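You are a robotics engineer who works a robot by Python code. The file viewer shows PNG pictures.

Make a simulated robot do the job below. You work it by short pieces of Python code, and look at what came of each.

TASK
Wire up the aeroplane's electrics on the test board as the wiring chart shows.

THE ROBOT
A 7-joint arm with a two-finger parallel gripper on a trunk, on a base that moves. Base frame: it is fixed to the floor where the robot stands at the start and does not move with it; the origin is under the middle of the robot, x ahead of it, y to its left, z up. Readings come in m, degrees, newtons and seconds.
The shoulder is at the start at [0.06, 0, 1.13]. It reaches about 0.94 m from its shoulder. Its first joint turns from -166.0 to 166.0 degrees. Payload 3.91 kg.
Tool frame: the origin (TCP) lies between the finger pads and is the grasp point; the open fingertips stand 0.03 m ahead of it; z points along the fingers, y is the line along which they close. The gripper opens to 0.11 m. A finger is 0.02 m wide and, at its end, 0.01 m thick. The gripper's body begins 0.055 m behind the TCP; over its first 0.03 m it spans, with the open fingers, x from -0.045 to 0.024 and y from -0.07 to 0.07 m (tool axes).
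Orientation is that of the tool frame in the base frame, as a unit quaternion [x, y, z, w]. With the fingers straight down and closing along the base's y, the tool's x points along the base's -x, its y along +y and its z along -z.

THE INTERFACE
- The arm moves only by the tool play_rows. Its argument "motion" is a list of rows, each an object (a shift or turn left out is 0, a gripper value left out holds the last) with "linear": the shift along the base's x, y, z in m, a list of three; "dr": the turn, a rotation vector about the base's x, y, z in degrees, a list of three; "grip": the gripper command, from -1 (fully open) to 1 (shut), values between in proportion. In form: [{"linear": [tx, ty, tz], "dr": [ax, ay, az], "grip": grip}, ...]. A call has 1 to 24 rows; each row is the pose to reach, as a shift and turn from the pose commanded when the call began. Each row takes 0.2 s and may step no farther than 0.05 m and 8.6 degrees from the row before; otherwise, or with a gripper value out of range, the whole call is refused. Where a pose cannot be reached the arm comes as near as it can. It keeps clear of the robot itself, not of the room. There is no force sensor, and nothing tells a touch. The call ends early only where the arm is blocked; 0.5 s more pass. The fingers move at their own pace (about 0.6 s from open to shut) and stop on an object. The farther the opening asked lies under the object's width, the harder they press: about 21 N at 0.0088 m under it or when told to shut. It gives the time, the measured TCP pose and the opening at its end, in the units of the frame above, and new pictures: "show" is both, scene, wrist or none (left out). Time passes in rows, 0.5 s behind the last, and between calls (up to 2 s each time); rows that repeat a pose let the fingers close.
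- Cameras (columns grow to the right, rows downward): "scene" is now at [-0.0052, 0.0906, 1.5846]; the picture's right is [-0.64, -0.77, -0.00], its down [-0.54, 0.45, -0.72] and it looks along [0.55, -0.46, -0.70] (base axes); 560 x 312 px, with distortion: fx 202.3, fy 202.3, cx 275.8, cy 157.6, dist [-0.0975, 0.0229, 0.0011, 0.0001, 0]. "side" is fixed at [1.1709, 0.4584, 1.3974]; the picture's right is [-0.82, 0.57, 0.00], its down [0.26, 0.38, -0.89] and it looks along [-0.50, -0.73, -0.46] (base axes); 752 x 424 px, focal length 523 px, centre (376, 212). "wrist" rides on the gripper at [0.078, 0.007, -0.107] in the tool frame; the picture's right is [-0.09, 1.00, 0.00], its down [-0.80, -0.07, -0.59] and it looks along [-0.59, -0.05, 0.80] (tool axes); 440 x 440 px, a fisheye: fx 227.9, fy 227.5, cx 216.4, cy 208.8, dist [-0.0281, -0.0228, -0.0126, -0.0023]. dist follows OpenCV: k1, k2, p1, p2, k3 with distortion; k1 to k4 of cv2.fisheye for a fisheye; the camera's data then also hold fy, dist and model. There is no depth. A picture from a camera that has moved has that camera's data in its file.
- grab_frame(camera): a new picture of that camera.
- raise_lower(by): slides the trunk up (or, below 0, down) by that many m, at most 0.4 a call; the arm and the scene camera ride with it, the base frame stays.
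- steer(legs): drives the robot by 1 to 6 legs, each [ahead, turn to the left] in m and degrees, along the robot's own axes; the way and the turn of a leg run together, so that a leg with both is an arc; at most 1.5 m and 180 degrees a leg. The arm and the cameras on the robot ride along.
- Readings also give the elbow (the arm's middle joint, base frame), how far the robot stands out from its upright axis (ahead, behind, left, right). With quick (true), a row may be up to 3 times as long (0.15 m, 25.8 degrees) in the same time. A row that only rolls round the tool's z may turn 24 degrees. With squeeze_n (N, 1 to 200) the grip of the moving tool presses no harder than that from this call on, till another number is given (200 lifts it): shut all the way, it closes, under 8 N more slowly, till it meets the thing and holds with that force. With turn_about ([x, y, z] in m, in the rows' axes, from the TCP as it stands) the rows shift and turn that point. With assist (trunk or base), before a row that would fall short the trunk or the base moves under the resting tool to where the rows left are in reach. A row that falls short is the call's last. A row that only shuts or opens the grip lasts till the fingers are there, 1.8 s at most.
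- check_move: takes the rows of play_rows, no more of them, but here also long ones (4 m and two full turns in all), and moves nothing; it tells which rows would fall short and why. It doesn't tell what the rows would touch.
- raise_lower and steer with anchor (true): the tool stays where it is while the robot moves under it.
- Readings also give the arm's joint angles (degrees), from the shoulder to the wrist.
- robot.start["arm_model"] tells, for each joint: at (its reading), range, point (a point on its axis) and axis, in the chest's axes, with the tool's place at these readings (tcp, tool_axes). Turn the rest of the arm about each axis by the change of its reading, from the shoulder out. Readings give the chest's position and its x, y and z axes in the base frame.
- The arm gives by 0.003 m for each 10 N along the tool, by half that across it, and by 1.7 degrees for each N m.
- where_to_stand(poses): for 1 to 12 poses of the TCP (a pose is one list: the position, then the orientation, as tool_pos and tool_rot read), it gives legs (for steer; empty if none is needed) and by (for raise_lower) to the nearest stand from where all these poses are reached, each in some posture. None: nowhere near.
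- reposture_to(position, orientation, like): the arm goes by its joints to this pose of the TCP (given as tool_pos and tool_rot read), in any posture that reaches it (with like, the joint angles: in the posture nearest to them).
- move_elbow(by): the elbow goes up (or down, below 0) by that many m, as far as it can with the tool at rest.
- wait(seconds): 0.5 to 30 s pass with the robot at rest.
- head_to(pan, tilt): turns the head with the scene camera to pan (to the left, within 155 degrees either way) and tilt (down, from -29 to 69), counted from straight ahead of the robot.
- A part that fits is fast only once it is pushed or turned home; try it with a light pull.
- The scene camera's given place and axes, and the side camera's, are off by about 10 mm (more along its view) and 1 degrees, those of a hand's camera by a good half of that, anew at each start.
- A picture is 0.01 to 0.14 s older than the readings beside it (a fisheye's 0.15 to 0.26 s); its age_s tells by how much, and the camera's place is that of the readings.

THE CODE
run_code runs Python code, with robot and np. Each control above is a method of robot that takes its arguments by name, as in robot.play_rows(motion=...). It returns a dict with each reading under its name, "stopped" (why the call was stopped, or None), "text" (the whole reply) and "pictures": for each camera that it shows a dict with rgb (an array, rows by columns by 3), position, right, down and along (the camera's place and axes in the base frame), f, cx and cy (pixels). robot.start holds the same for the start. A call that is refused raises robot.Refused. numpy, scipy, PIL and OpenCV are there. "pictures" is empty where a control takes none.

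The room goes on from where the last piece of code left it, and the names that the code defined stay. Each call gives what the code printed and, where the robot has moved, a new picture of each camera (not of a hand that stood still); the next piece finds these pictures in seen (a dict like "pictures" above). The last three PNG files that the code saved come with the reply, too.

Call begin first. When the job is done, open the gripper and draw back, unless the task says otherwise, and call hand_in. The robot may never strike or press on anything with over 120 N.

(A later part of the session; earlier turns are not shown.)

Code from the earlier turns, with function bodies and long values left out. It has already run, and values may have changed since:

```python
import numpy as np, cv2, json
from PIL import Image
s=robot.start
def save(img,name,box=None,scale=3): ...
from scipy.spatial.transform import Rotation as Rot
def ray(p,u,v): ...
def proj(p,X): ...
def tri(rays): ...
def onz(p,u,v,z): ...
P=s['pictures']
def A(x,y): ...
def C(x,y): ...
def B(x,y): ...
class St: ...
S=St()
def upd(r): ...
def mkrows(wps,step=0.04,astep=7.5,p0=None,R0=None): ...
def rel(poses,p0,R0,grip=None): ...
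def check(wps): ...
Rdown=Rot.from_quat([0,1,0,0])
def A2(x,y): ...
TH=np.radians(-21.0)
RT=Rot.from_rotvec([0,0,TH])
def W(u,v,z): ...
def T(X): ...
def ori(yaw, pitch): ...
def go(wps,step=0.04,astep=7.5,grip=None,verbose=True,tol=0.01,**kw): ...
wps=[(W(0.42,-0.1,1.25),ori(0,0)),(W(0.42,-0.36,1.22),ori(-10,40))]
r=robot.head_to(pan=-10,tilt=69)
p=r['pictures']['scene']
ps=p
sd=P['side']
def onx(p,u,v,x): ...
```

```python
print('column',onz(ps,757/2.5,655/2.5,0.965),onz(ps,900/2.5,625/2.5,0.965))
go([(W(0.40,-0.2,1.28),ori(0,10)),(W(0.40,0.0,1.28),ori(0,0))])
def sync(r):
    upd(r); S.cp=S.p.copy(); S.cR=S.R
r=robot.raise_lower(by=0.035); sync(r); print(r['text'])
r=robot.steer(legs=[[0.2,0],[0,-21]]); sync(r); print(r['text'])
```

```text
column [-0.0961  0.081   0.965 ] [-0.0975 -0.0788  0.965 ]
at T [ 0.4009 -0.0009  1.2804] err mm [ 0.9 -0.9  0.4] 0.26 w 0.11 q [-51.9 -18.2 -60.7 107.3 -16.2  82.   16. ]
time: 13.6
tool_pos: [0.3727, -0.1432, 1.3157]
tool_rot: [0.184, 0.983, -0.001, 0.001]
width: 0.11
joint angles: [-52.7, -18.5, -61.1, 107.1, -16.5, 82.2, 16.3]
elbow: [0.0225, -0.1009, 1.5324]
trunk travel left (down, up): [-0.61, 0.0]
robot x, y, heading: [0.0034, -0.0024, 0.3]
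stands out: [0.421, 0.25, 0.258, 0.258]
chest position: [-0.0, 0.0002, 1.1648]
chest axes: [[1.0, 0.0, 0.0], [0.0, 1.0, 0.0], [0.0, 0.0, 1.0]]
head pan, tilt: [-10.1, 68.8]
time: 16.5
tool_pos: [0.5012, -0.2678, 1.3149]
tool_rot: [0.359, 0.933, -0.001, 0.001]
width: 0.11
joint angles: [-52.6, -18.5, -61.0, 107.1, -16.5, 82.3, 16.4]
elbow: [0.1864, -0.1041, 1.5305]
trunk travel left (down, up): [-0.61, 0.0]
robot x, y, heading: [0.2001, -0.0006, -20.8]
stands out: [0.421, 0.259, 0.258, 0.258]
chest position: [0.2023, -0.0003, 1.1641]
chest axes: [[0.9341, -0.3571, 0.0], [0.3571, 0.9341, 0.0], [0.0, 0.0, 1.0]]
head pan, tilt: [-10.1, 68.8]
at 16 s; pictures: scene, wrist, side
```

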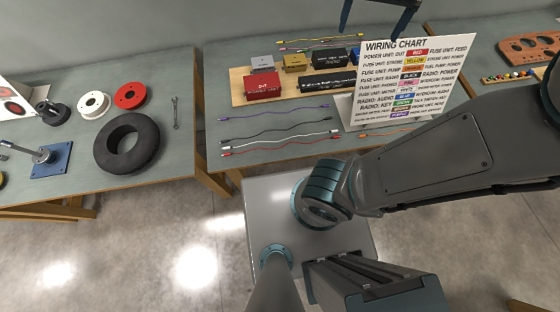

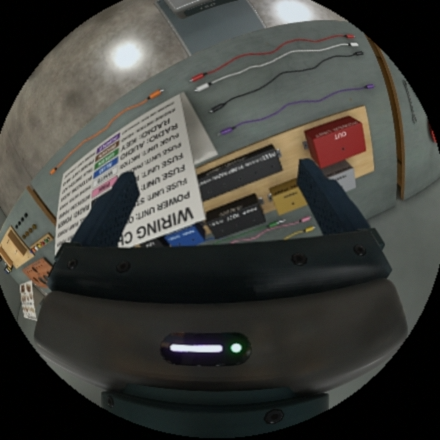

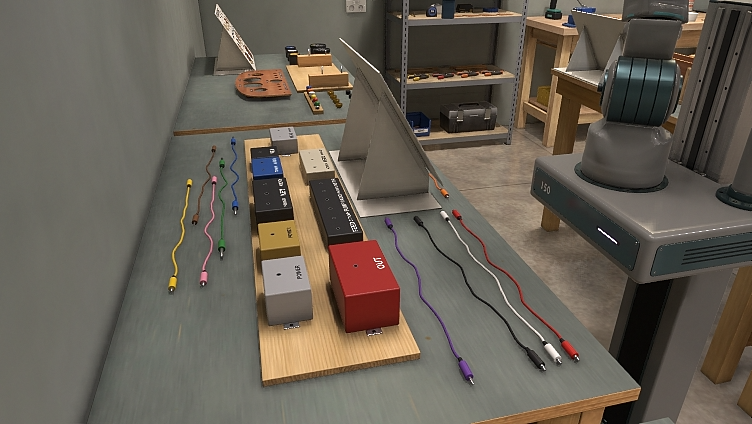

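```python
sd=seen['side']
def onu(p,a,b,u):
    o,d=ray(p,a,b); o=T(o);d=T(d); return o+d*(u-o[0])/d[0]
for u in (0.34,0.36): print(onu(sd,634,279,u),onu(sd,641,238,u),onu(sd,533,193,u),onu(sd,536,161,u))
AM=s['arm_model']; Q0=np.array(AM['at']); AP=np.array(AM['point']); AA=np.array(AM['axis']); AA/=np.linalg.norm(AA,axis=1)[:,None]
QR=np.array(AM['range']); TCP0=np.array(AM['tcp']); RT0=Rot.from_matrix(np.array(AM['tool_axes']).T).as_matrix()
def rodr(a,t):
    K=np.array([[0,-a[2],a[1]],[a[2],0,-a[0]],[-a[1],a[0],0]]); return np.eye(3)+np.sin(t)*K+(1-np.cos(t))*K@K
def fk(q,chest=None):
    if chest is None: chest=(np.array(S.r['chest position']),np.array(S.r['chest axes']).T)
    t,R=chest; pts=[];axs=[]
    for i in range(7):
        pts.append(R@AP[i]+t); axs.append(R@AA[i])
        Ri=rodr(AA[i],np.radians(q[i]-Q0[i])); t=t+R@(AP[i]-Ri@AP[i]); R=R@Ri
    return R@TCP0+t,R@RT0,np.array(pts),np.array(axs)
a,b,pts,_=fk(S.q); print(a,S.p,pts,S.r['elbow'])
VIEWS=[]
def snap(keep=True):
    r=robot.grab_frame(camera='wrist'); p=dict(r['pictures']['wrist']); upd(r) if 'tool_pos' in r else None
    p['tp']=S.p.copy(); p['tR']=S.R; p['cp']=S.cp.copy(); p['cR']=S.cR; p['q']=S.q.copy(); p['w']=S.w
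    if keep: VIEWS.append(p)
    return p
def ortho(p,u0,u1,v0,v1,z,res=0.0005):
    us=np.arange(u1,u0,-res); vs=np.arange(v1,v0,-res)
    U,V=np.meshgrid(us,vs,indexing='ij')
    X=RT.apply(np.stack([U.ravel(),V.ravel(),np.full(U.size,z)],1))
    px=proj(p,X).astype(np.float32).reshape(U.shape+(2,))
    return cv2.remap(p['rgb'],px[...,0],px[...,1],cv2.INTER_CUBIC)
def grid(im,u1,v1,res,step=0.05):
    im=im.copy();H,Wd=im.shape[:2]
    for u in np.arange(np.floor(u1/step)*step,u1-H*res,-step):
        y=int(round((u1-u)/res)); cv2.line(im,(0,y),(8,y),(255,255,0),1); cv2.putText(im,'%.2f'%u,(10,y+4),0,0.4,(255,255,0),1)
    for v in np.arange(np.floor(v1/step)*step,v1-Wd*res,-step):
        x=int(round((v1-v)/res)); cv2.line(im,(x,0),(x,8),(255,255,0),1); cv2.putText(im,'%.2f'%v,(x-15,20),0,0.4,(255,255,0),1)
    return im
go([(W(0.62,0.1,1.25),ori(0,0)),(W(0.76,0.12,1.08),ori(0,5))])
robot.wait(seconds=0.5)
p=snap(); save(p['rgb'][::-1,::-1],'a.png',(0,150,440,440),3)
Image.fromarray(grid(ortho(p,0.6,1.15,-0.25,0.4,0.91),1.15,0.4,0.0005)).save('b.png')
print(S.r['text'])
```

```text
[0.34   0.2425 0.8969] [0.34   0.2342 0.9713] [ 0.34   -0.1005  0.8986] [ 0.34   -0.1078  0.9725]
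[0.36   0.2631 0.9139] [0.36   0.255  0.9858] [ 0.36   -0.0683  0.9156] [ 0.36   -0.0753  0.9869]
[ 0.4999 -0.2677  1.3152] [ 0.5012 -0.2678  1.3149] [[ 0.2584 -0.0216  1.0042]
 [ 0.2584 -0.0216  1.1642]
 [ 0.2276 -0.0406  1.2723]
 [ 0.1879 -0.104   1.5304]
 [ 0.2875 -0.164   1.5516]
 [ 0.4999 -0.2667  1.5202]
 [ 0.5    -0.267   1.4502]] [0.1864, -0.1041, 1.5305]
at T [0.7595 0.1209 1.077 ] err mm [-0.5  0.9 -3. ] 0.17 w 0.11 q [-40.8  35.5 -47.7 104.2  34.   50.2 -22.1]
time: 19.2
tool_pos: [0.7524, -0.1593, 1.077]
tool_rot: [0.181, 0.983, -0.008, 0.042]
width: 0.11
joint angles: [-40.8, 35.5, -47.7, 104.2, 34.0, 50.2, -22.1]
elbow: [0.4916, 0.0366, 1.4593]
joints allow a turn about the tool's z of: [220.0, -230.0]
trunk travel left (down, up): [-0.61, 0.0]
robot x, y, heading: [0.2001, -0.0006, -20.8]
stands out: [0.61, 0.259, 0.258, 0.258]
chest position: [0.2021, -0.0004, 1.1642]
chest axes: [[0.9343, -0.3566, 0.0001], [0.3566, 0.9343, 0.0001], [-0.0001, -0.0001, 1.0]]
head pan, tilt: [-10.1, 68.8]
at 20 s; pictures: scene, wrist, side, a.png, b.png
```

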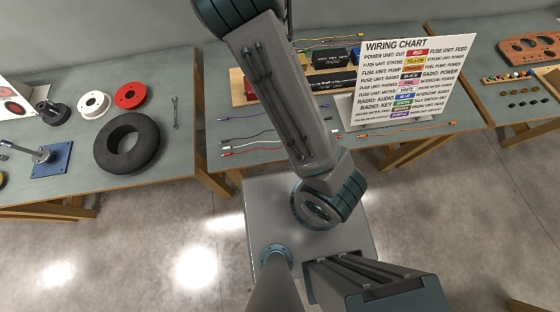

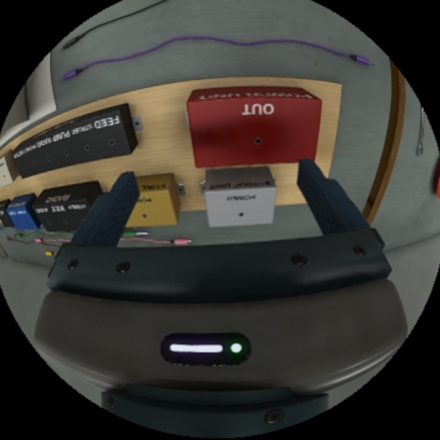

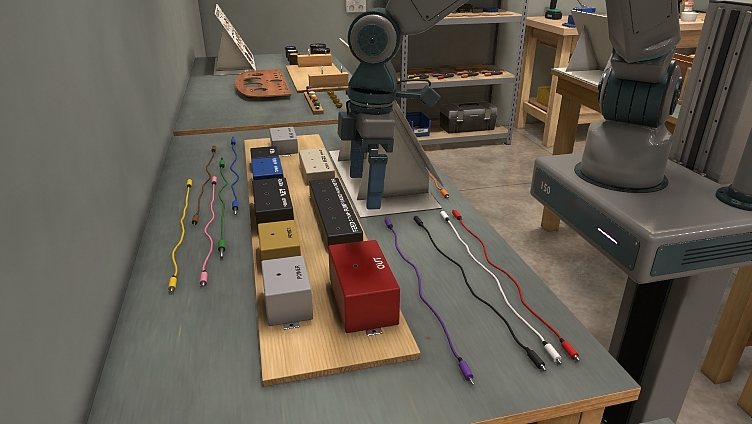

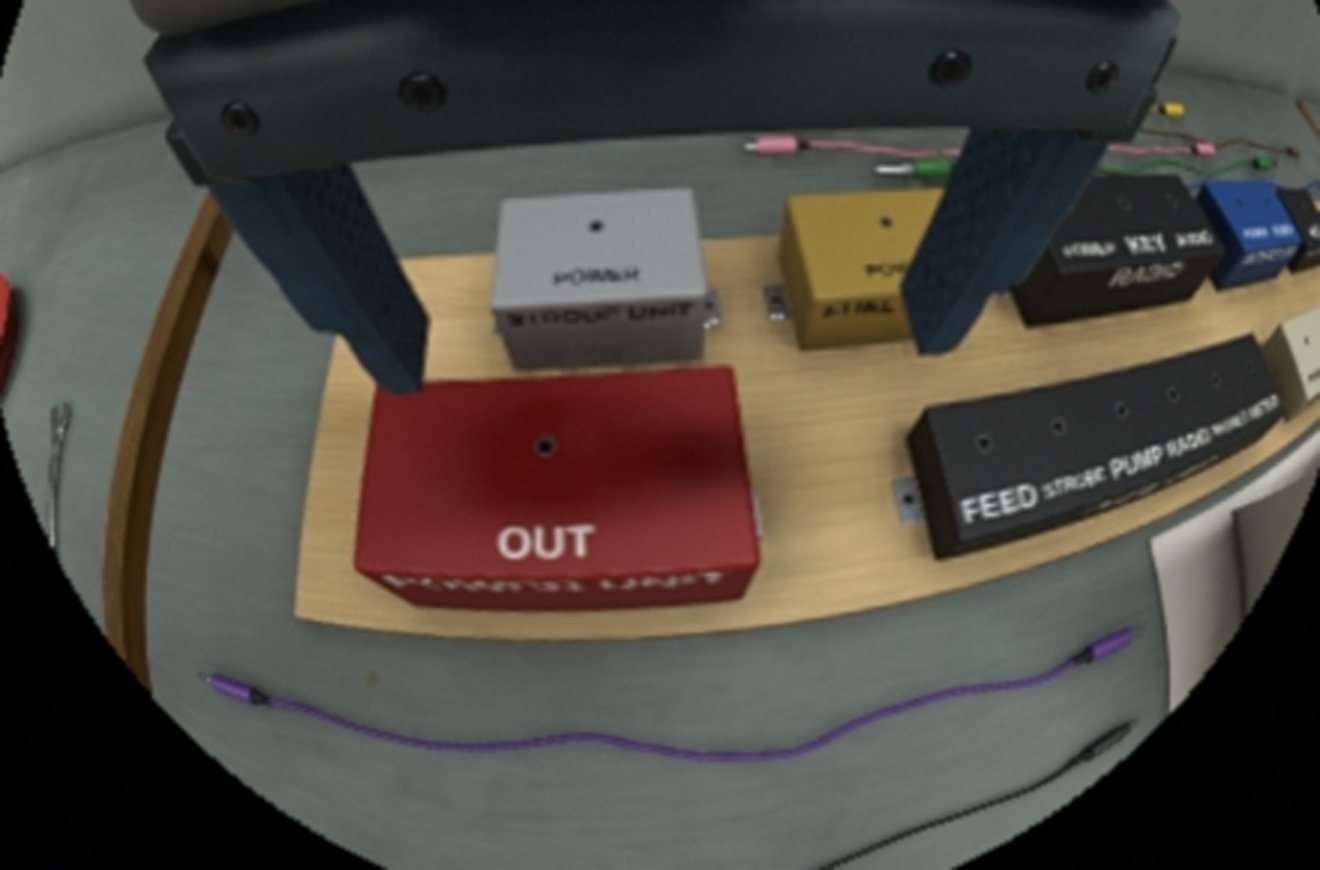

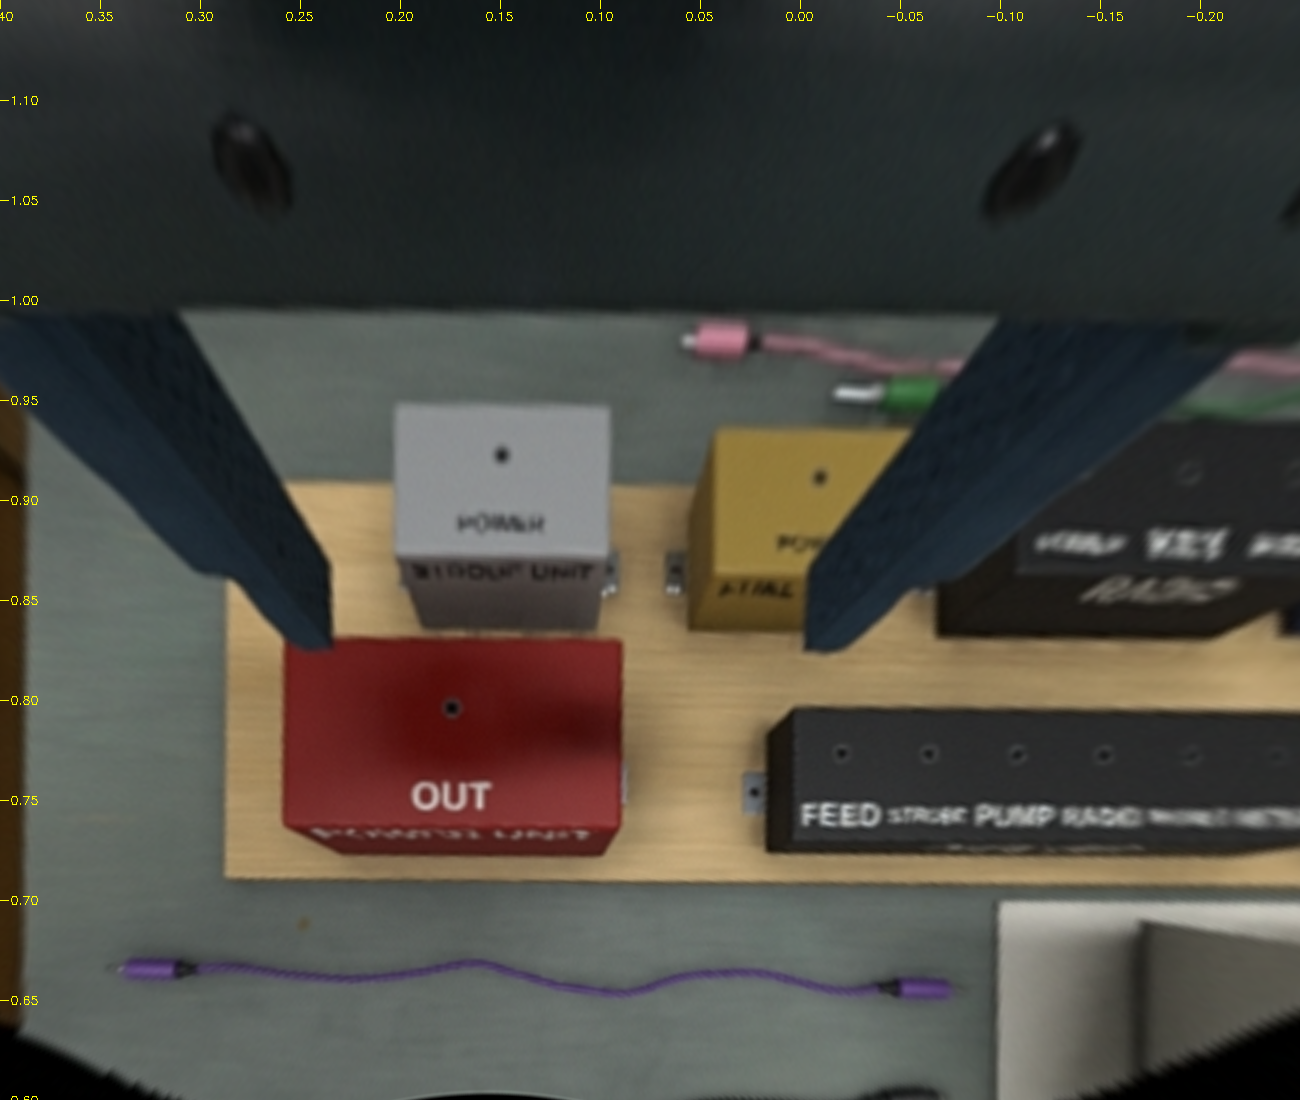

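```python
sd=seen['side']
save(sd['rgb'],'a.png',(320,0,460,220),6)
r=robot.steer(legs=[[0.12,0]]); sync(r); print(r['text'])
robot.wait(seconds=0.5)
p=snap(); save(p['rgb'][::-1,::-1],'b.png',(0,150,440,440),3)
```

```text
time: 21.2
tool_pos: [0.8628, -0.2035, 1.0779]
tool_rot: [0.181, 0.982, -0.008, 0.043]
width: 0.11
joint angles: [-40.9, 35.4, -47.7, 104.4, 34.1, 49.9, -22.1]
elbow: [0.6039, -0.0086, 1.4579]
trunk travel left (down, up): [-0.609, 0.001]
robot x, y, heading: [0.3181, -0.0421, -20.7]
stands out: [0.61, 0.258, 0.258, 0.258]
chest position: [0.3149, -0.0421, 1.1641]
chest axes: [[0.9336, -0.3583, -0.0006], [0.3583, 0.9336, -0.0002], [0.0006, 0.0, 1.0]]
head pan, tilt: [-10.1, 68.8]
at 22 s; pictures: scene, wrist, side, a.png, b.png
```

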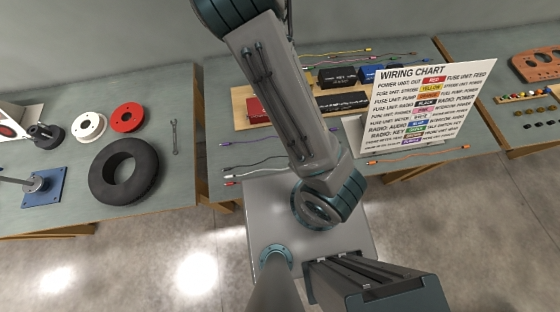

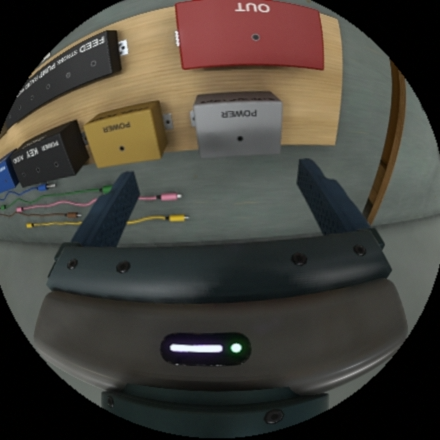

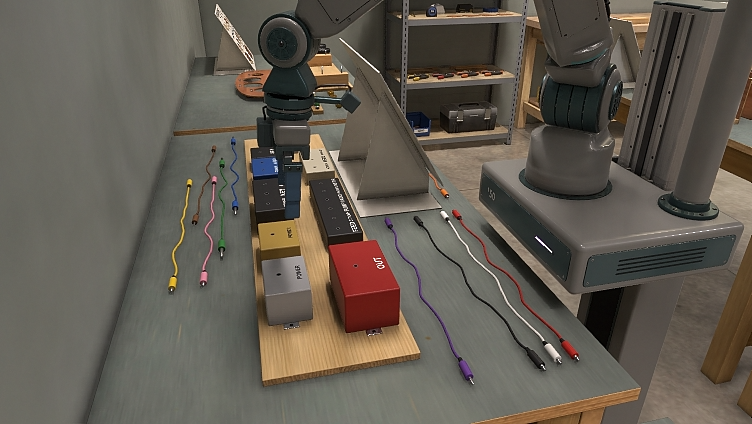

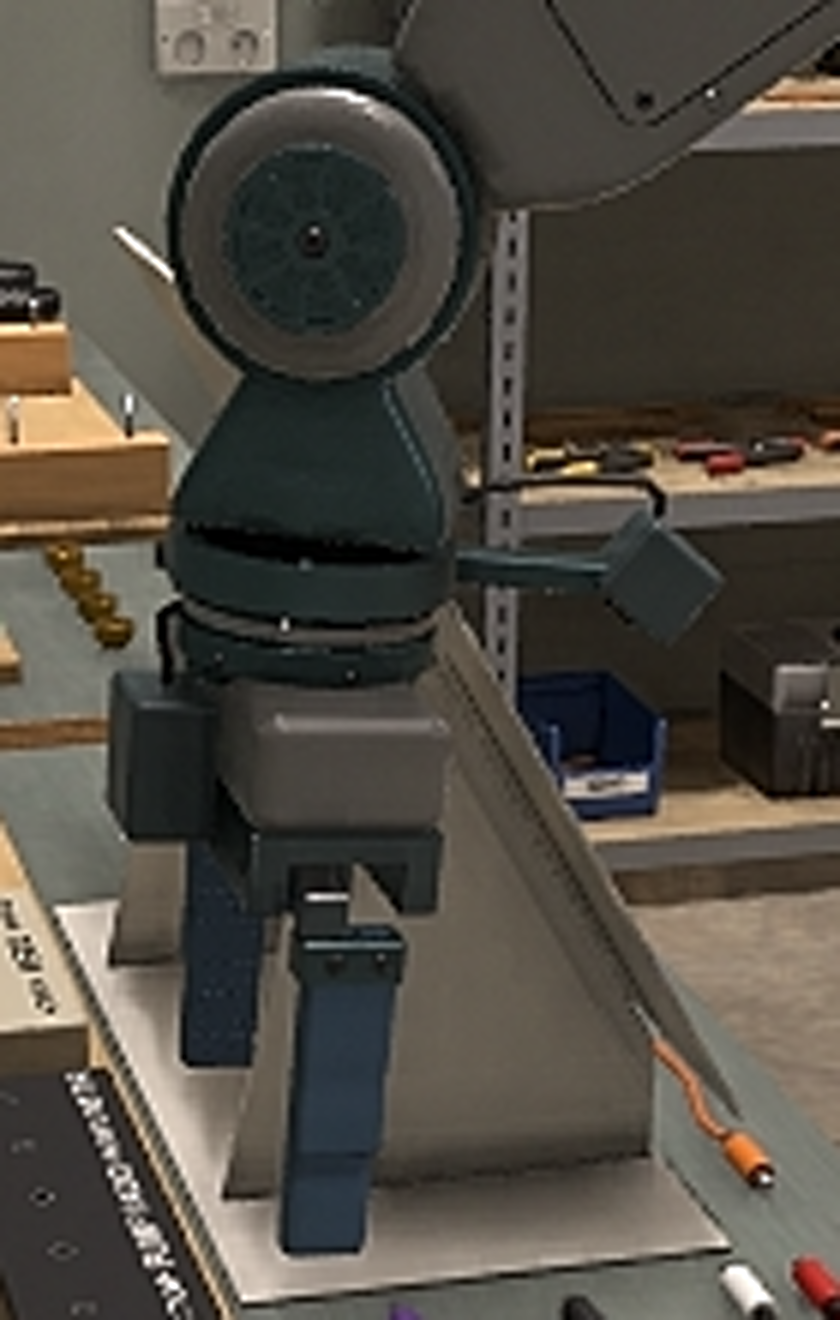

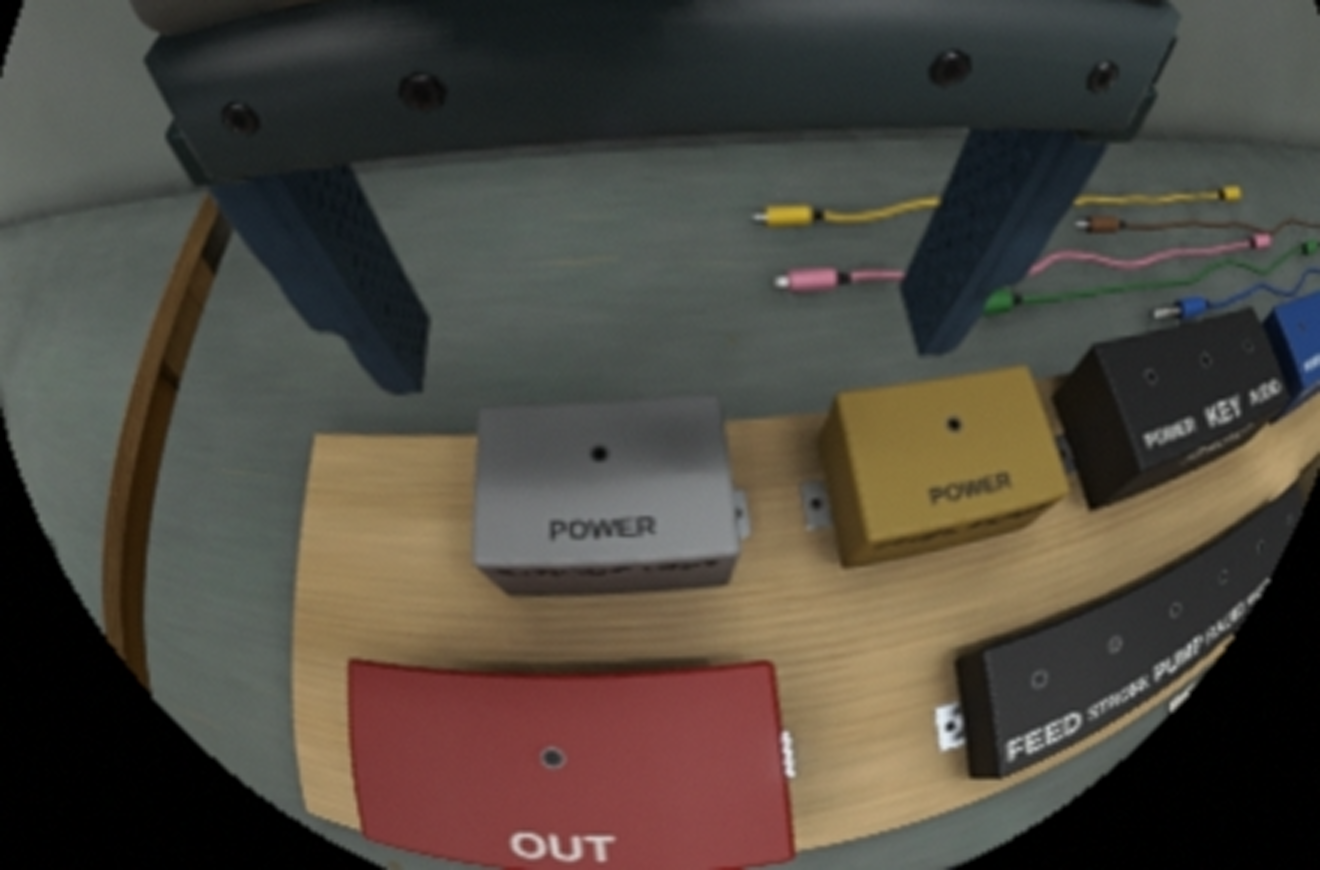

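```python
ZT=0.852
RTm=RT.as_matrix()
def boxpts(x0,x1,y0,y1,z0,z1,d=0.012):
    xs=np.linspace(x0,x1,max(2,int(np.ceil((x1-x0)/d))+1));ys=np.linspace(y0,y1,max(2,int(np.ceil((y1-y0)/d))+1));zs=np.linspace(z0,z1,max(2,int(np.ceil((z1-z0)/d))+1))
    G=np.array(np.meshgrid(xs,ys,zs,indexing='ij')).reshape(3,-1).T
    m=(G[:,0]==xs[0])|(G[:,0]==xs[-1])|(G[:,1]==ys[0])|(G[:,1]==ys[-1])|(G[:,2]==zs[0])|(G[:,2]==zs[-1])
    return G[m]
BODY=np.vstack([boxpts(-0.022,0.024,-0.07,0.07,-0.105,-0.055,0.016),boxpts(-0.045,-0.022,-0.035,0.035,-0.10,-0.055,0.016)])
CAMB=np.vstack([boxpts(0.068,0.105,-0.015,0.03,-0.137,-0.098,0.015),[[0.05,0.007,-0.12]]])
def fingerpts(w):
    f=np.vstack([boxpts(-0.01,0.01,w/2,w/2+0.01,0.008,0.03,0.007),boxpts(-0.011,0.011,w/2,w/2+0.018,-0.055,0.008,0.012)])
    return np.vstack([f,f*[1,-1,1]])
def sdbox(X,lo,hi):
    c=(np.array(lo)+hi)/2;h=(np.array(hi)-lo)/2;q=np.abs(X-c)-h
    return np.linalg.norm(np.maximum(q,0),axis=1)+np.minimum(q.max(1),0)
OBS={'board':([0.72,-0.66,0.8],[0.95,0.30,0.866]),'power':([0.735,0.09,0.8],[0.82,0.25,0.945]),'strobe':([0.865,0.09,0.8],[0.94,0.2,0.935]),
     'back':([0.865,-0.5,0.8],[0.94,0.06,0.925]),'front':([0.725,-0.42,0.8],[0.8,0.01,0.92]),'probe':([0.8,-0.65,0.8],[0.9,-0.5,0.925]),'wall':([1.2,-2,0],[2,2,3])}
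CH=dict(u0=0.515,z0=0.91,u1=0.69,z1=1.17,v0=-0.59,v1=-0.135,ub=0.705)
def sdchart(X):
    # convex hull of the stand in (u,z), extruded along v
    poly=np.array([[CH['u0'],ZT-0.05],[CH['u0'],CH['z0']],[CH['u1']-0.008,CH['z1']],[CH['u1'],CH['z1']],[CH['ub'],ZT],[CH['ub'],ZT-0.05]])
    Pq=X[:,[0,2]];d=np.full(len(X),9.);ins=np.ones(len(X),bool)
    for i in range(len(poly)):
        a=poly[i];e=poly[(i+1)%len(poly)]-a;w=Pq-a;t=np.clip(w@e/(e@e),0,1)
        d=np.minimum(d,np.linalg.norm(w-t[:,None]*e,axis=1)); ins&=(e[0]*w[:,1]-e[1]*w[:,0])<0
    d=np.where(ins,-d,d);dv=np.maximum(CH['v0']-X[:,1],X[:,1]-CH['v1'])
    return np.hypot(np.maximum(d,0),np.maximum(dv,0))+np.minimum(np.maximum(d,dv),0)
PLUGS={}
def sdall(X,skip=()):
    D={'table':X[:,2]-ZT,'chart':sdchart(X)}
    for k,(lo,hi) in OBS.items(): D[k]=sdbox(X,lo,hi)
    for k,c in PLUGS.items():
        if k in skip: continue
        D['plug '+k]=np.hypot(np.hypot(X[:,0]-c[0],X[:,1]-c[1]),np.maximum(X[:,2]-c[2]-0.04,0))-0.008
    return D
def handclear(p,R,w,skip=()):
    Rm=RTm.T@(R.as_matrix() if hasattr(R,'as_matrix') else R);pt=RTm.T@p
    out={}
    for nm,pts,rad in (('finger',fingerpts(w),0),('body',BODY,0),('cam',CAMB,0),('wrist',np.array([[0,0,-0.125],[0,0,-0.15],[0,0,-0.18],[0,0,-0.205]]),np.array([0.045,0.048,0.055,0.068]))):
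        D=sdall(pts@Rm.T+pt,skip);k=min(D,key=lambda k:(D[k]-rad).min());out[nm]=(round(float((D[k]-rad).min()),4),k)
    return out
def armclear(q,chest=None):
    a,b,pts,ax=fk(q,chest); t=np.linspace(0,1,8)[:,None]
    X=np.vstack([pts[1]+(pts[3]-pts[1])*t,pts[3]+(pts[4]-pts[3])*t[::3],pts[4]+(pts[5]-pts[4])*t])@RTm
    rad=np.r_[np.full(7,0.075),0.09,np.full(3,0.08),np.linspace(0.068,0.06,8)]
    D=sdall(X);k=min(D,key=lambda k:(D[k]-rad).min());return (round(float((D[k]-rad).min()),4),k)
def ik(p,R,q0,chest=None,it=30):
    q=np.array(q0,float);Rm=R.as_matrix()
    for i in range(it):
        a,b,pts,ax=fk(q,chest);e=np.r_[p-a,0.3*Rot.from_matrix(Rm@b.T).as_rotvec()]
        if np.linalg.norm(e)<2e-4:break
        J=np.vstack([np.cross(ax,a-pts).T,0.3*ax.T]);fr=np.ones(7)
        for _ in range(2):
            Jf=J*fr;dq=np.degrees(Jf.T@np.linalg.solve(Jf@Jf.T+2e-4*np.eye(6),e))
            bad=((q+dq<QR[:,0])|(q+dq>QR[:,1]))&(fr>0)
            if not bad.any():break
            fr[bad]=0
        m=np.abs(dq).max()
        if m>12:dq*=12/m
        q=np.clip(q+dq,QR[:,0],QR[:,1])
    return q,np.linalg.norm(e)
def sim(wps,w=None,q0=None,p0=None,R0=None,chest=None,skip=(),pr=True):
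    w=S.w if w is None else w;q=S.q.copy() if q0 is None else q0;worst={};emax=0
    for p,R in mkrows(wps,0.025,6,S.cp if p0 is None else p0,S.cR if R0 is None else R0):
        q,e=ik(p,R,q,chest);emax=max(emax,e);c=handclear(p,R,w,skip);c['arm']=armclear(q,chest)
        for k,v in c.items():
            if k not in worst or v[0]<worst[k][0]:worst[k]=v
    if pr: print('sim: ikerr',round(emax,4),'q',np.round(q),worst)
    return emax,q,worst
wps=[(W(0.90,-0.02,1.06),ori(0,0))]
sim(wps);go(wps);robot.wait(seconds=0.5);snap()
sim([(W(0.9,-0.02,1.15),ori(0,0)),(W(0.9,-0.2,1.15),ori(0,0))])
sim([(W(0.9,-0.02,1.15),ori(0,0)),(W(0.9,-0.4,1.15),ori(0,0))])
save(VIEWS[-1]['rgb'][::-1,::-1],'b.png',(0,150,440,440),3)
```

```text
sim: ikerr 0.0 q [-21.  42. -45.  95.  35.  57. -36.] {'finger': (0.1002, 'strobe'), 'body': (0.1809, 'power'), 'cam': (0.1445, 'chart'), 'wrist': (0.1896, 'chart'), 'arm': (0.1942, 'chart')}
at T [ 0.8999 -0.0187  1.0592] err mm [-0.1  1.3 -0.8] 0.36 w 0.11 q [-20.6  42.  -44.5  95.4  34.4  57.1 -36.1]
sim: ikerr 0.0 q [  1.  44. -47.  74.  32.  74. -48.] {'finger': (0.1258, 'strobe'), 'body': (0.1893, 'chart'), 'cam': (0.1308, 'chart'), 'wrist': (0.1898, 'chart'), 'arm': (0.19, 'chart')}
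sim: ikerr 0.0031 q [ 38.  71. -41.  12.  39. 100. -46.] {'finger': (0.1258, 'strobe'), 'body': (0.1893, 'chart'), 'cam': (0.1308, 'chart'), 'wrist': (0.1898, 'chart'), 'arm': (0.0108, 'chart')}
at 24 s; pictures: scene, wrist, side, b.png
```

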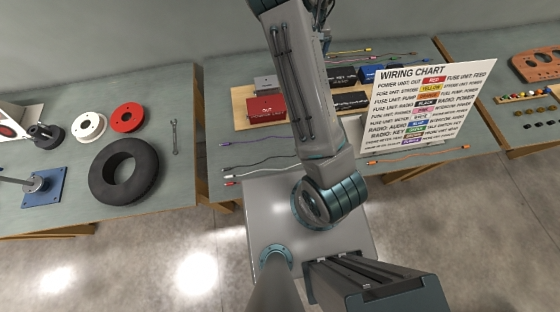

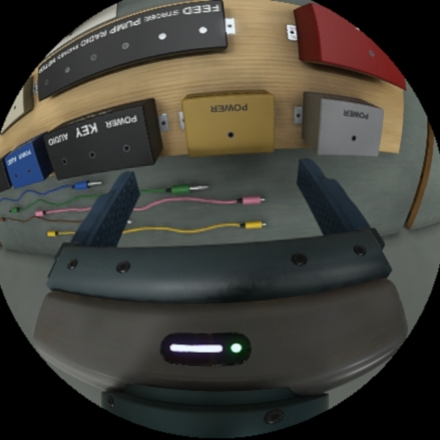

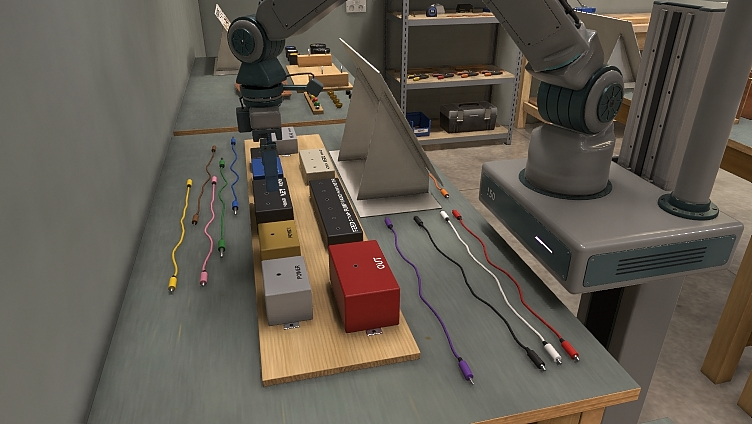

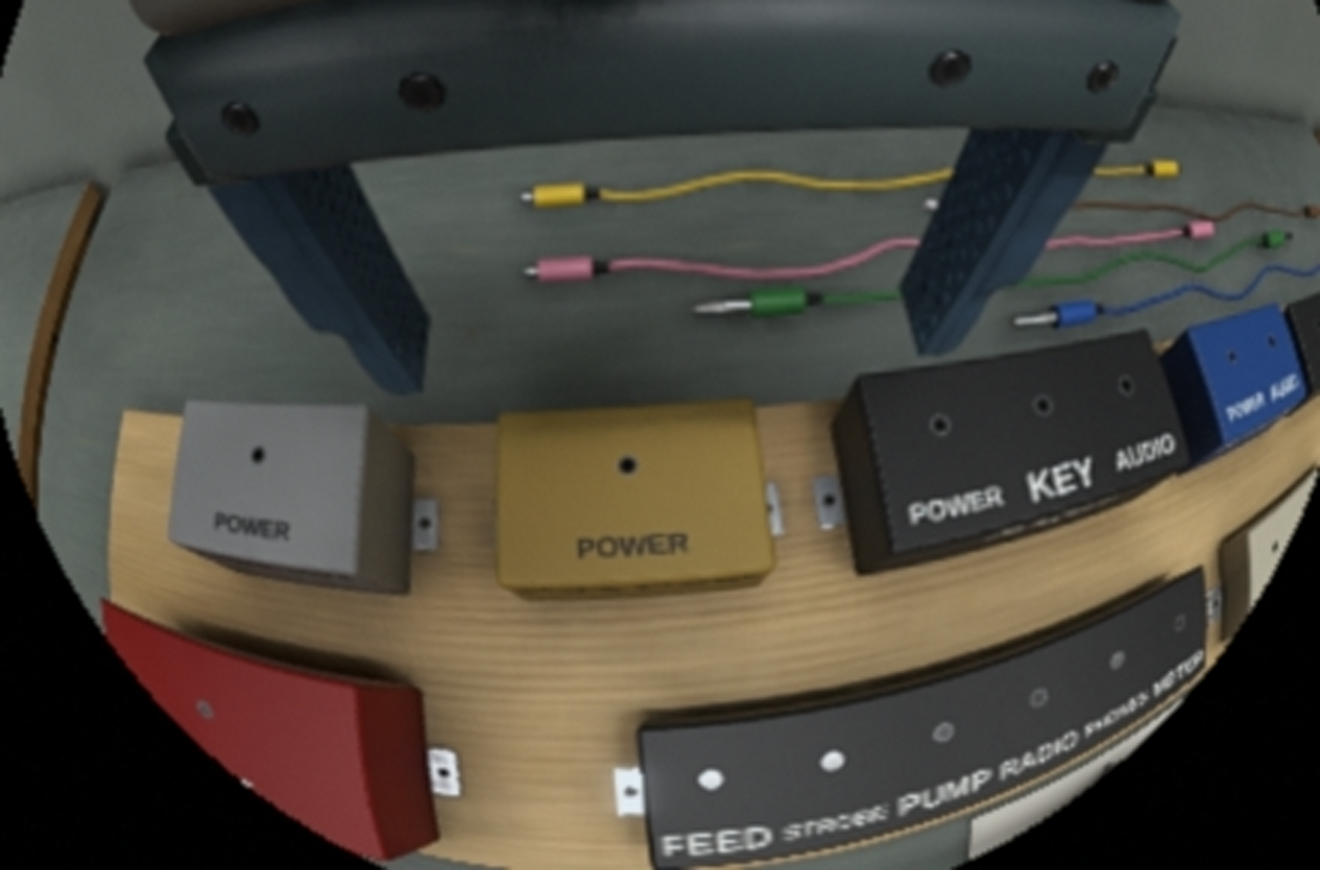

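```python
def lean(R,about_u=0,about_v=0):
    return Rot.from_rotvec(W(np.radians(about_u),np.radians(about_v),0))*R
wps=[(W(0.90,-0.2,1.06),ori(0,0))]
sim(wps);go(wps);robot.wait(seconds=0.5);snap()
save(VIEWS[-1]['rgb'][::-1,::-1],'a.png',(0,150,440,440),3)
wps=[(W(0.90,-0.42,1.06),lean(ori(0,0),-25))]
e,q,wst=sim(wps)
if min(v[0] for v in wst.values())>0.05 and e<0.002:
    go(wps);robot.wait(seconds=0.5);snap()
    save(VIEWS[-1]['rgb'][::-1,::-1],'b.png',(0,150,440,440),3)
    Image.fromarray(grid(ortho(VIEWS[-1],0.65,1.15,-0.85,-0.15,0.915),1.15,-0.15,0.0005)).save('c.png')
```

```text
sim: ikerr 0.0 q [  2.  49. -43.  80.  35.  64. -50.] {'finger': (0.105, 'back'), 'body': (0.1832, 'chart'), 'cam': (0.1043, 'chart'), 'wrist': (0.1625, 'chart'), 'arm': (0.1407, 'chart')}
at T [ 0.9001 -0.1974  1.0601] err mm [0.1 2.6 0.1] 0.26 w 0.11 q [  1.3  49.5 -43.5  80.8  35.5  64.  -50.4]
sim: ikerr 0.0 q [ 16.  64. -51.  58.  31.  54. -52.] {'finger': (0.0803, 'back'), 'body': (0.1553, 'back'), 'cam': (0.1033, 'chart'), 'wrist': (0.1553, 'chart'), 'arm': (0.0733, 'chart')}
at T [ 0.8978 -0.416   1.0583] err mm [-2.2  4.  -1.7] 0.31 w 0.11 q [ 14.9  63.9 -51.7  60.2  31.8  53.7 -52.8]
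at 28 s; pictures: scene, wrist, side, a.png, b.png, c.png
```

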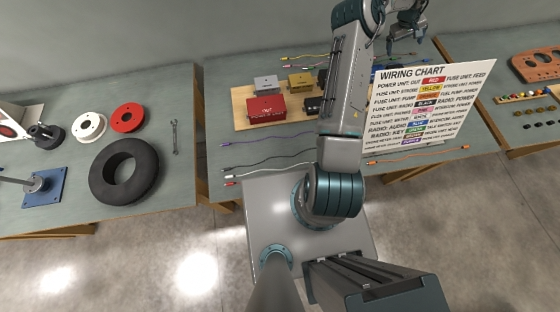

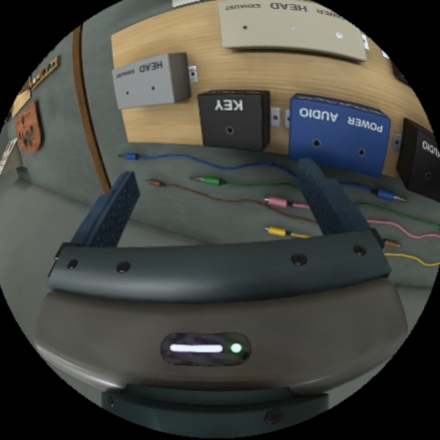

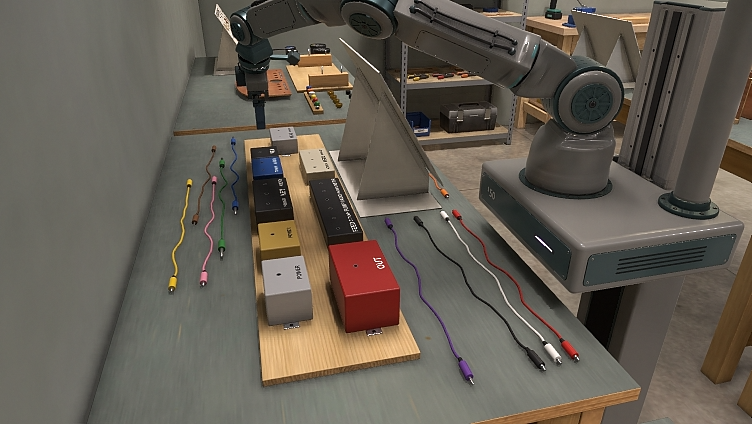

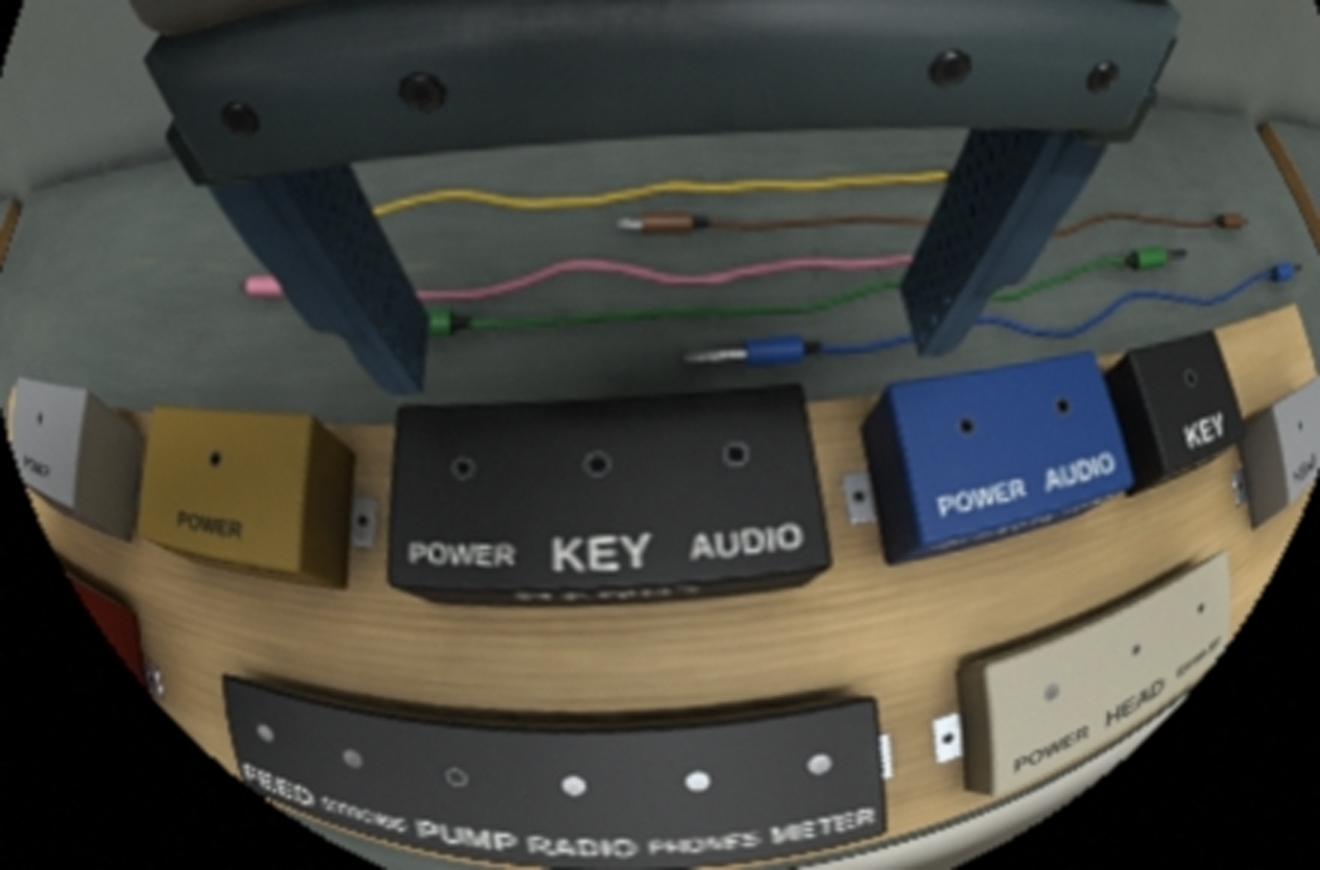

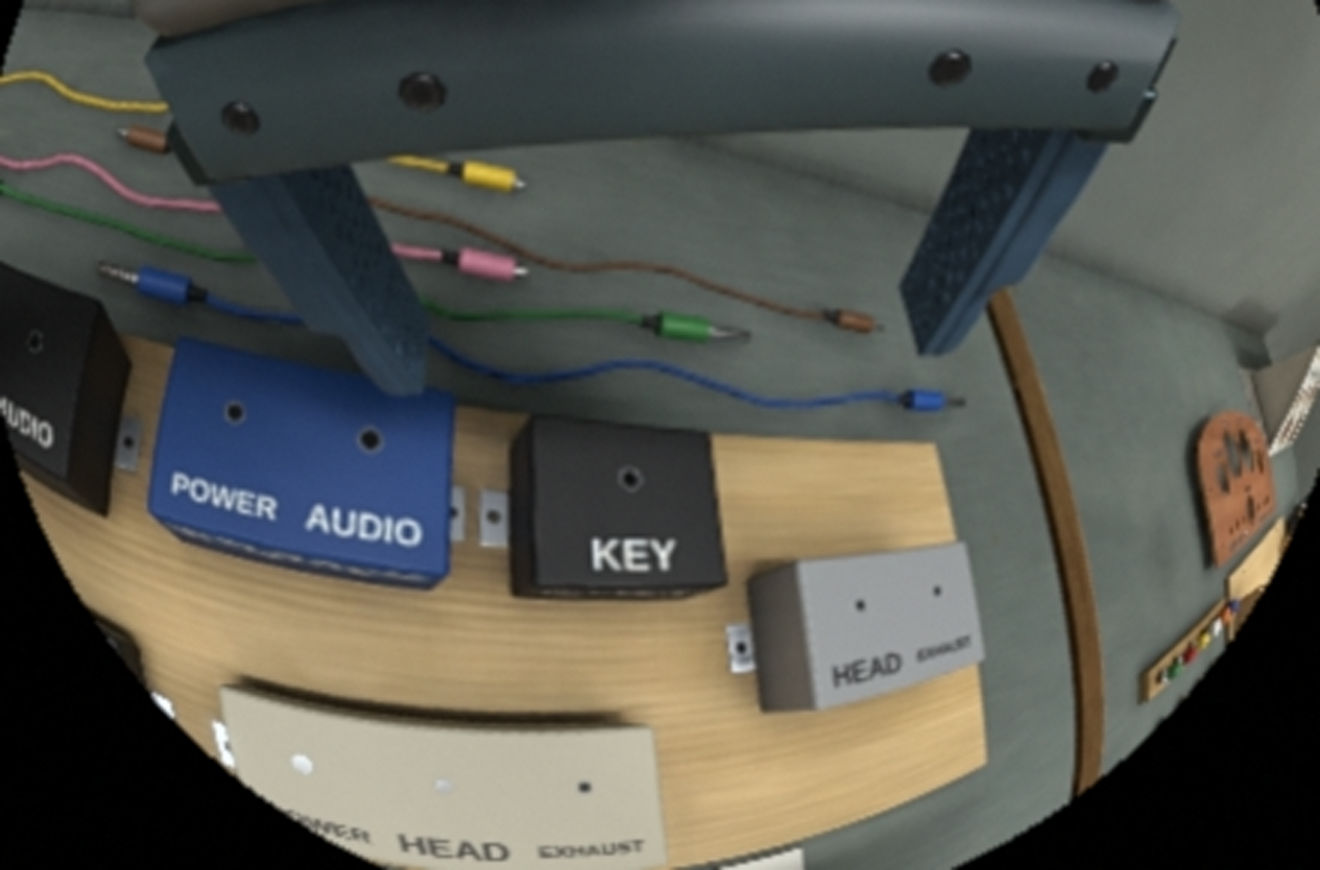

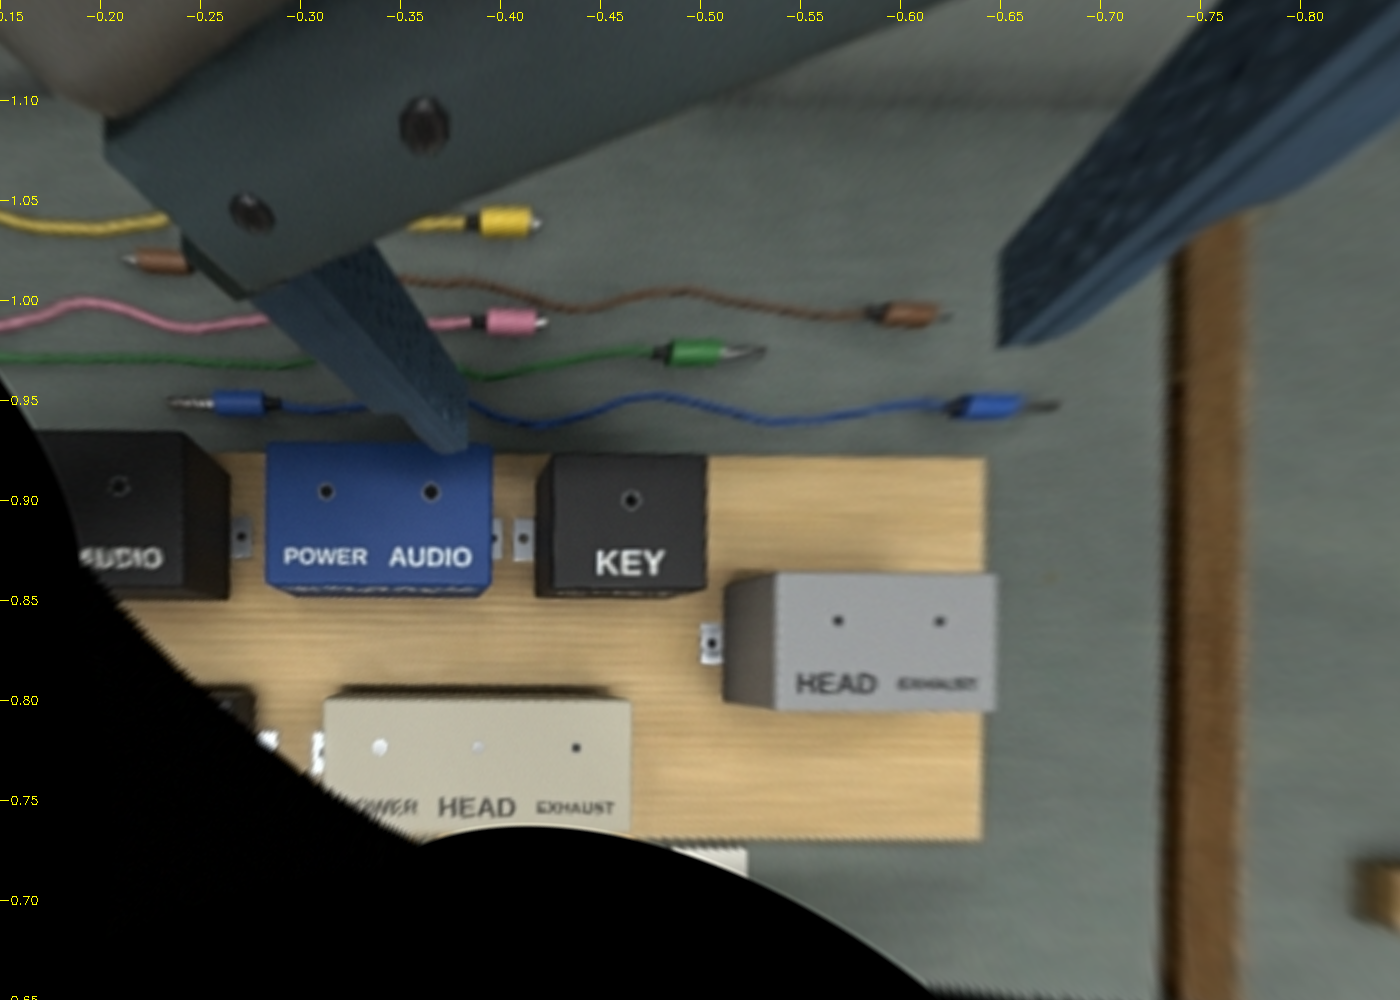

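```python
OBS['wall']=([1.165,-2,0],[2,2,3])
def tipo(tip,R,d=0.03): return W(*tip)-R.apply([0,0,d])
def safe_go(wps,margin=0.025,w=None,skip=(),**kw):
    e,q,wst=sim(wps,w=w,skip=skip,pr=False)
    m=min(wst.values())
    if e>0.003 or m[0]<margin:
        print('NOT GOING',round(e,4),np.round(q),wst); return False
    return go(wps,**kw)
print(T(S.p-S.cp)*1000)
seq=[(W(0.9,-0.3,1.06),lean(ori(-30,0),-10)),(W(0.86,-0.1,1.04),ori(-60,0)),(W(0.84,0.0,1.02),ori(-90,15)),(W(0.84,0.08,1.03),ori(-90,-15)),(W(0.82,0.05,1.02),ori(-40,25)),
     (W(0.82,0.05,1.03),ori(0,25)),(W(0.84,0.05,1.03),ori(45,10)),(W(0.84,0.02,1.02),ori(90,10)),(W(0.86,0.1,1.05),ori(40,-15)),(W(0.78,0.0,1.0),ori(0,0))]
for wp in seq:
    if not safe_go([wp]): break
    r=upd(robot.wait(seconds=0.7)); print('   settled',np.round(T(S.p-S.cp)*1000,1),np.round(T((S.R*S.cR.inv()).as_rotvec(degrees=True)),2)); snap()
print(len(VIEWS))
def sheet(views,name,cols=3,sc=1.2):
    ims=[cv2.resize(np.ascontiguousarray(v['rgb'][:260][::-1,::-1]),None,fx=sc,fy=sc,interpolation=cv2.INTER_CUBIC) for v in views]
    while len(ims)%cols: ims.append(ims[0]*0)
    Image.fromarray(np.vstack([np.hstack(ims[i:i+cols]) for i in range(0,len(ims),cols)])).save(name)
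sheet(VIEWS[5:],'a.png')
```

```text
[-2.1926  4.0159 -1.7   ]
at T [ 0.9003 -0.2986  1.0616] err mm [0.3 1.4 1.6] 0.28 w 0.11 q [  5.6  57.2 -51.6  71.9  38.   62.4 -25. ]
   settled [0.2 0.8 1.5] [-0.23  0.13  0.12]
at T [ 0.8607 -0.0964  1.0402] err mm [0.7 3.6 0.2] 0.42 w 0.11 q [-20.1  47.9 -57.4 100.6  47.1  58.8   5. ]
   settled [ 0.8  3.3 -0.1] [ 0.03 -0.25 -0.08]
at T [0.838  0.0007 1.0213] err mm [-2.   0.7  1.3] 0.56 w 0.11 q [-46.8  55.7 -70.2 111.6  49.5  50.6  45.6]
   settled [-1.9  0.8  1.1] [-0.15 -0.35 -0.16]
at T [0.8402 0.082  1.0304] err mm [0.2 2.  0.4] 0.33 w 0.11 q [-37.5  45.2 -58.3 110.6  60.4  64.7  38.7]
   settled [-0.1  1.9  1.1] [ 0.12  0.11 -0.29]
at T [0.8189 0.0503 1.0199] err mm [-1.1  0.3 -0.1] 0.36 w 0.11 q [-52.2  37.6 -57.2 128.2  53.1  16.2  -3.1]
   settled [-1.3  0.7 -0.2] [ 0.14 -0.11 -0.28]
at T [0.8204 0.0519 1.0311] err mm [0.4 1.9 1.1] 0.42 w 0.11 q [ -2.7  20.4  -6.7 131.6  46.2   4.9 -48.7]
   settled [0.3 1.8 1.1] [-0.04  0.34  0.12]
at T [0.8404 0.0526 1.0311] err mm [0.4 2.6 1.1] 0.33 w 0.11 q [ -4.4  27.4 -12.7 115.6  25.2  34.  -71.9]
   settled [0.8 2.6 0.9] [ 0.33  0.12 -0.11]
at T [0.8388 0.022  1.0203] err mm [-1.2  2.   0.3] 0.22 w 0.11 q [   8.2   31.3   -2.7  109.6   16.7   42.4 -113.3]
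   settled [-1.2  1.8  0.3] [-0.06  0.27 -0.  ]
at T [0.8593 0.1023 1.0506] err mm [-0.7  2.3  0.6] 0.35 w 0.11 q [-25.3  37.6 -25.9  96.7   7.3  61.1 -41.2]
   settled [-0.9  2.6  0.6] [-0.08 -0.01 -0.18]
at T [0.7792 0.001  1.0001] err mm [-0.8  1.   0.1] 0.34 w 0.11 q [-14.1  29.9 -28.6 122.3  25.4  33.6 -32.6]
   settled [-0.6  1.4  0. ] [-0.13  0.09 -0.09]
15
at 51 s; pictures: scene, wrist, side, a.png
```

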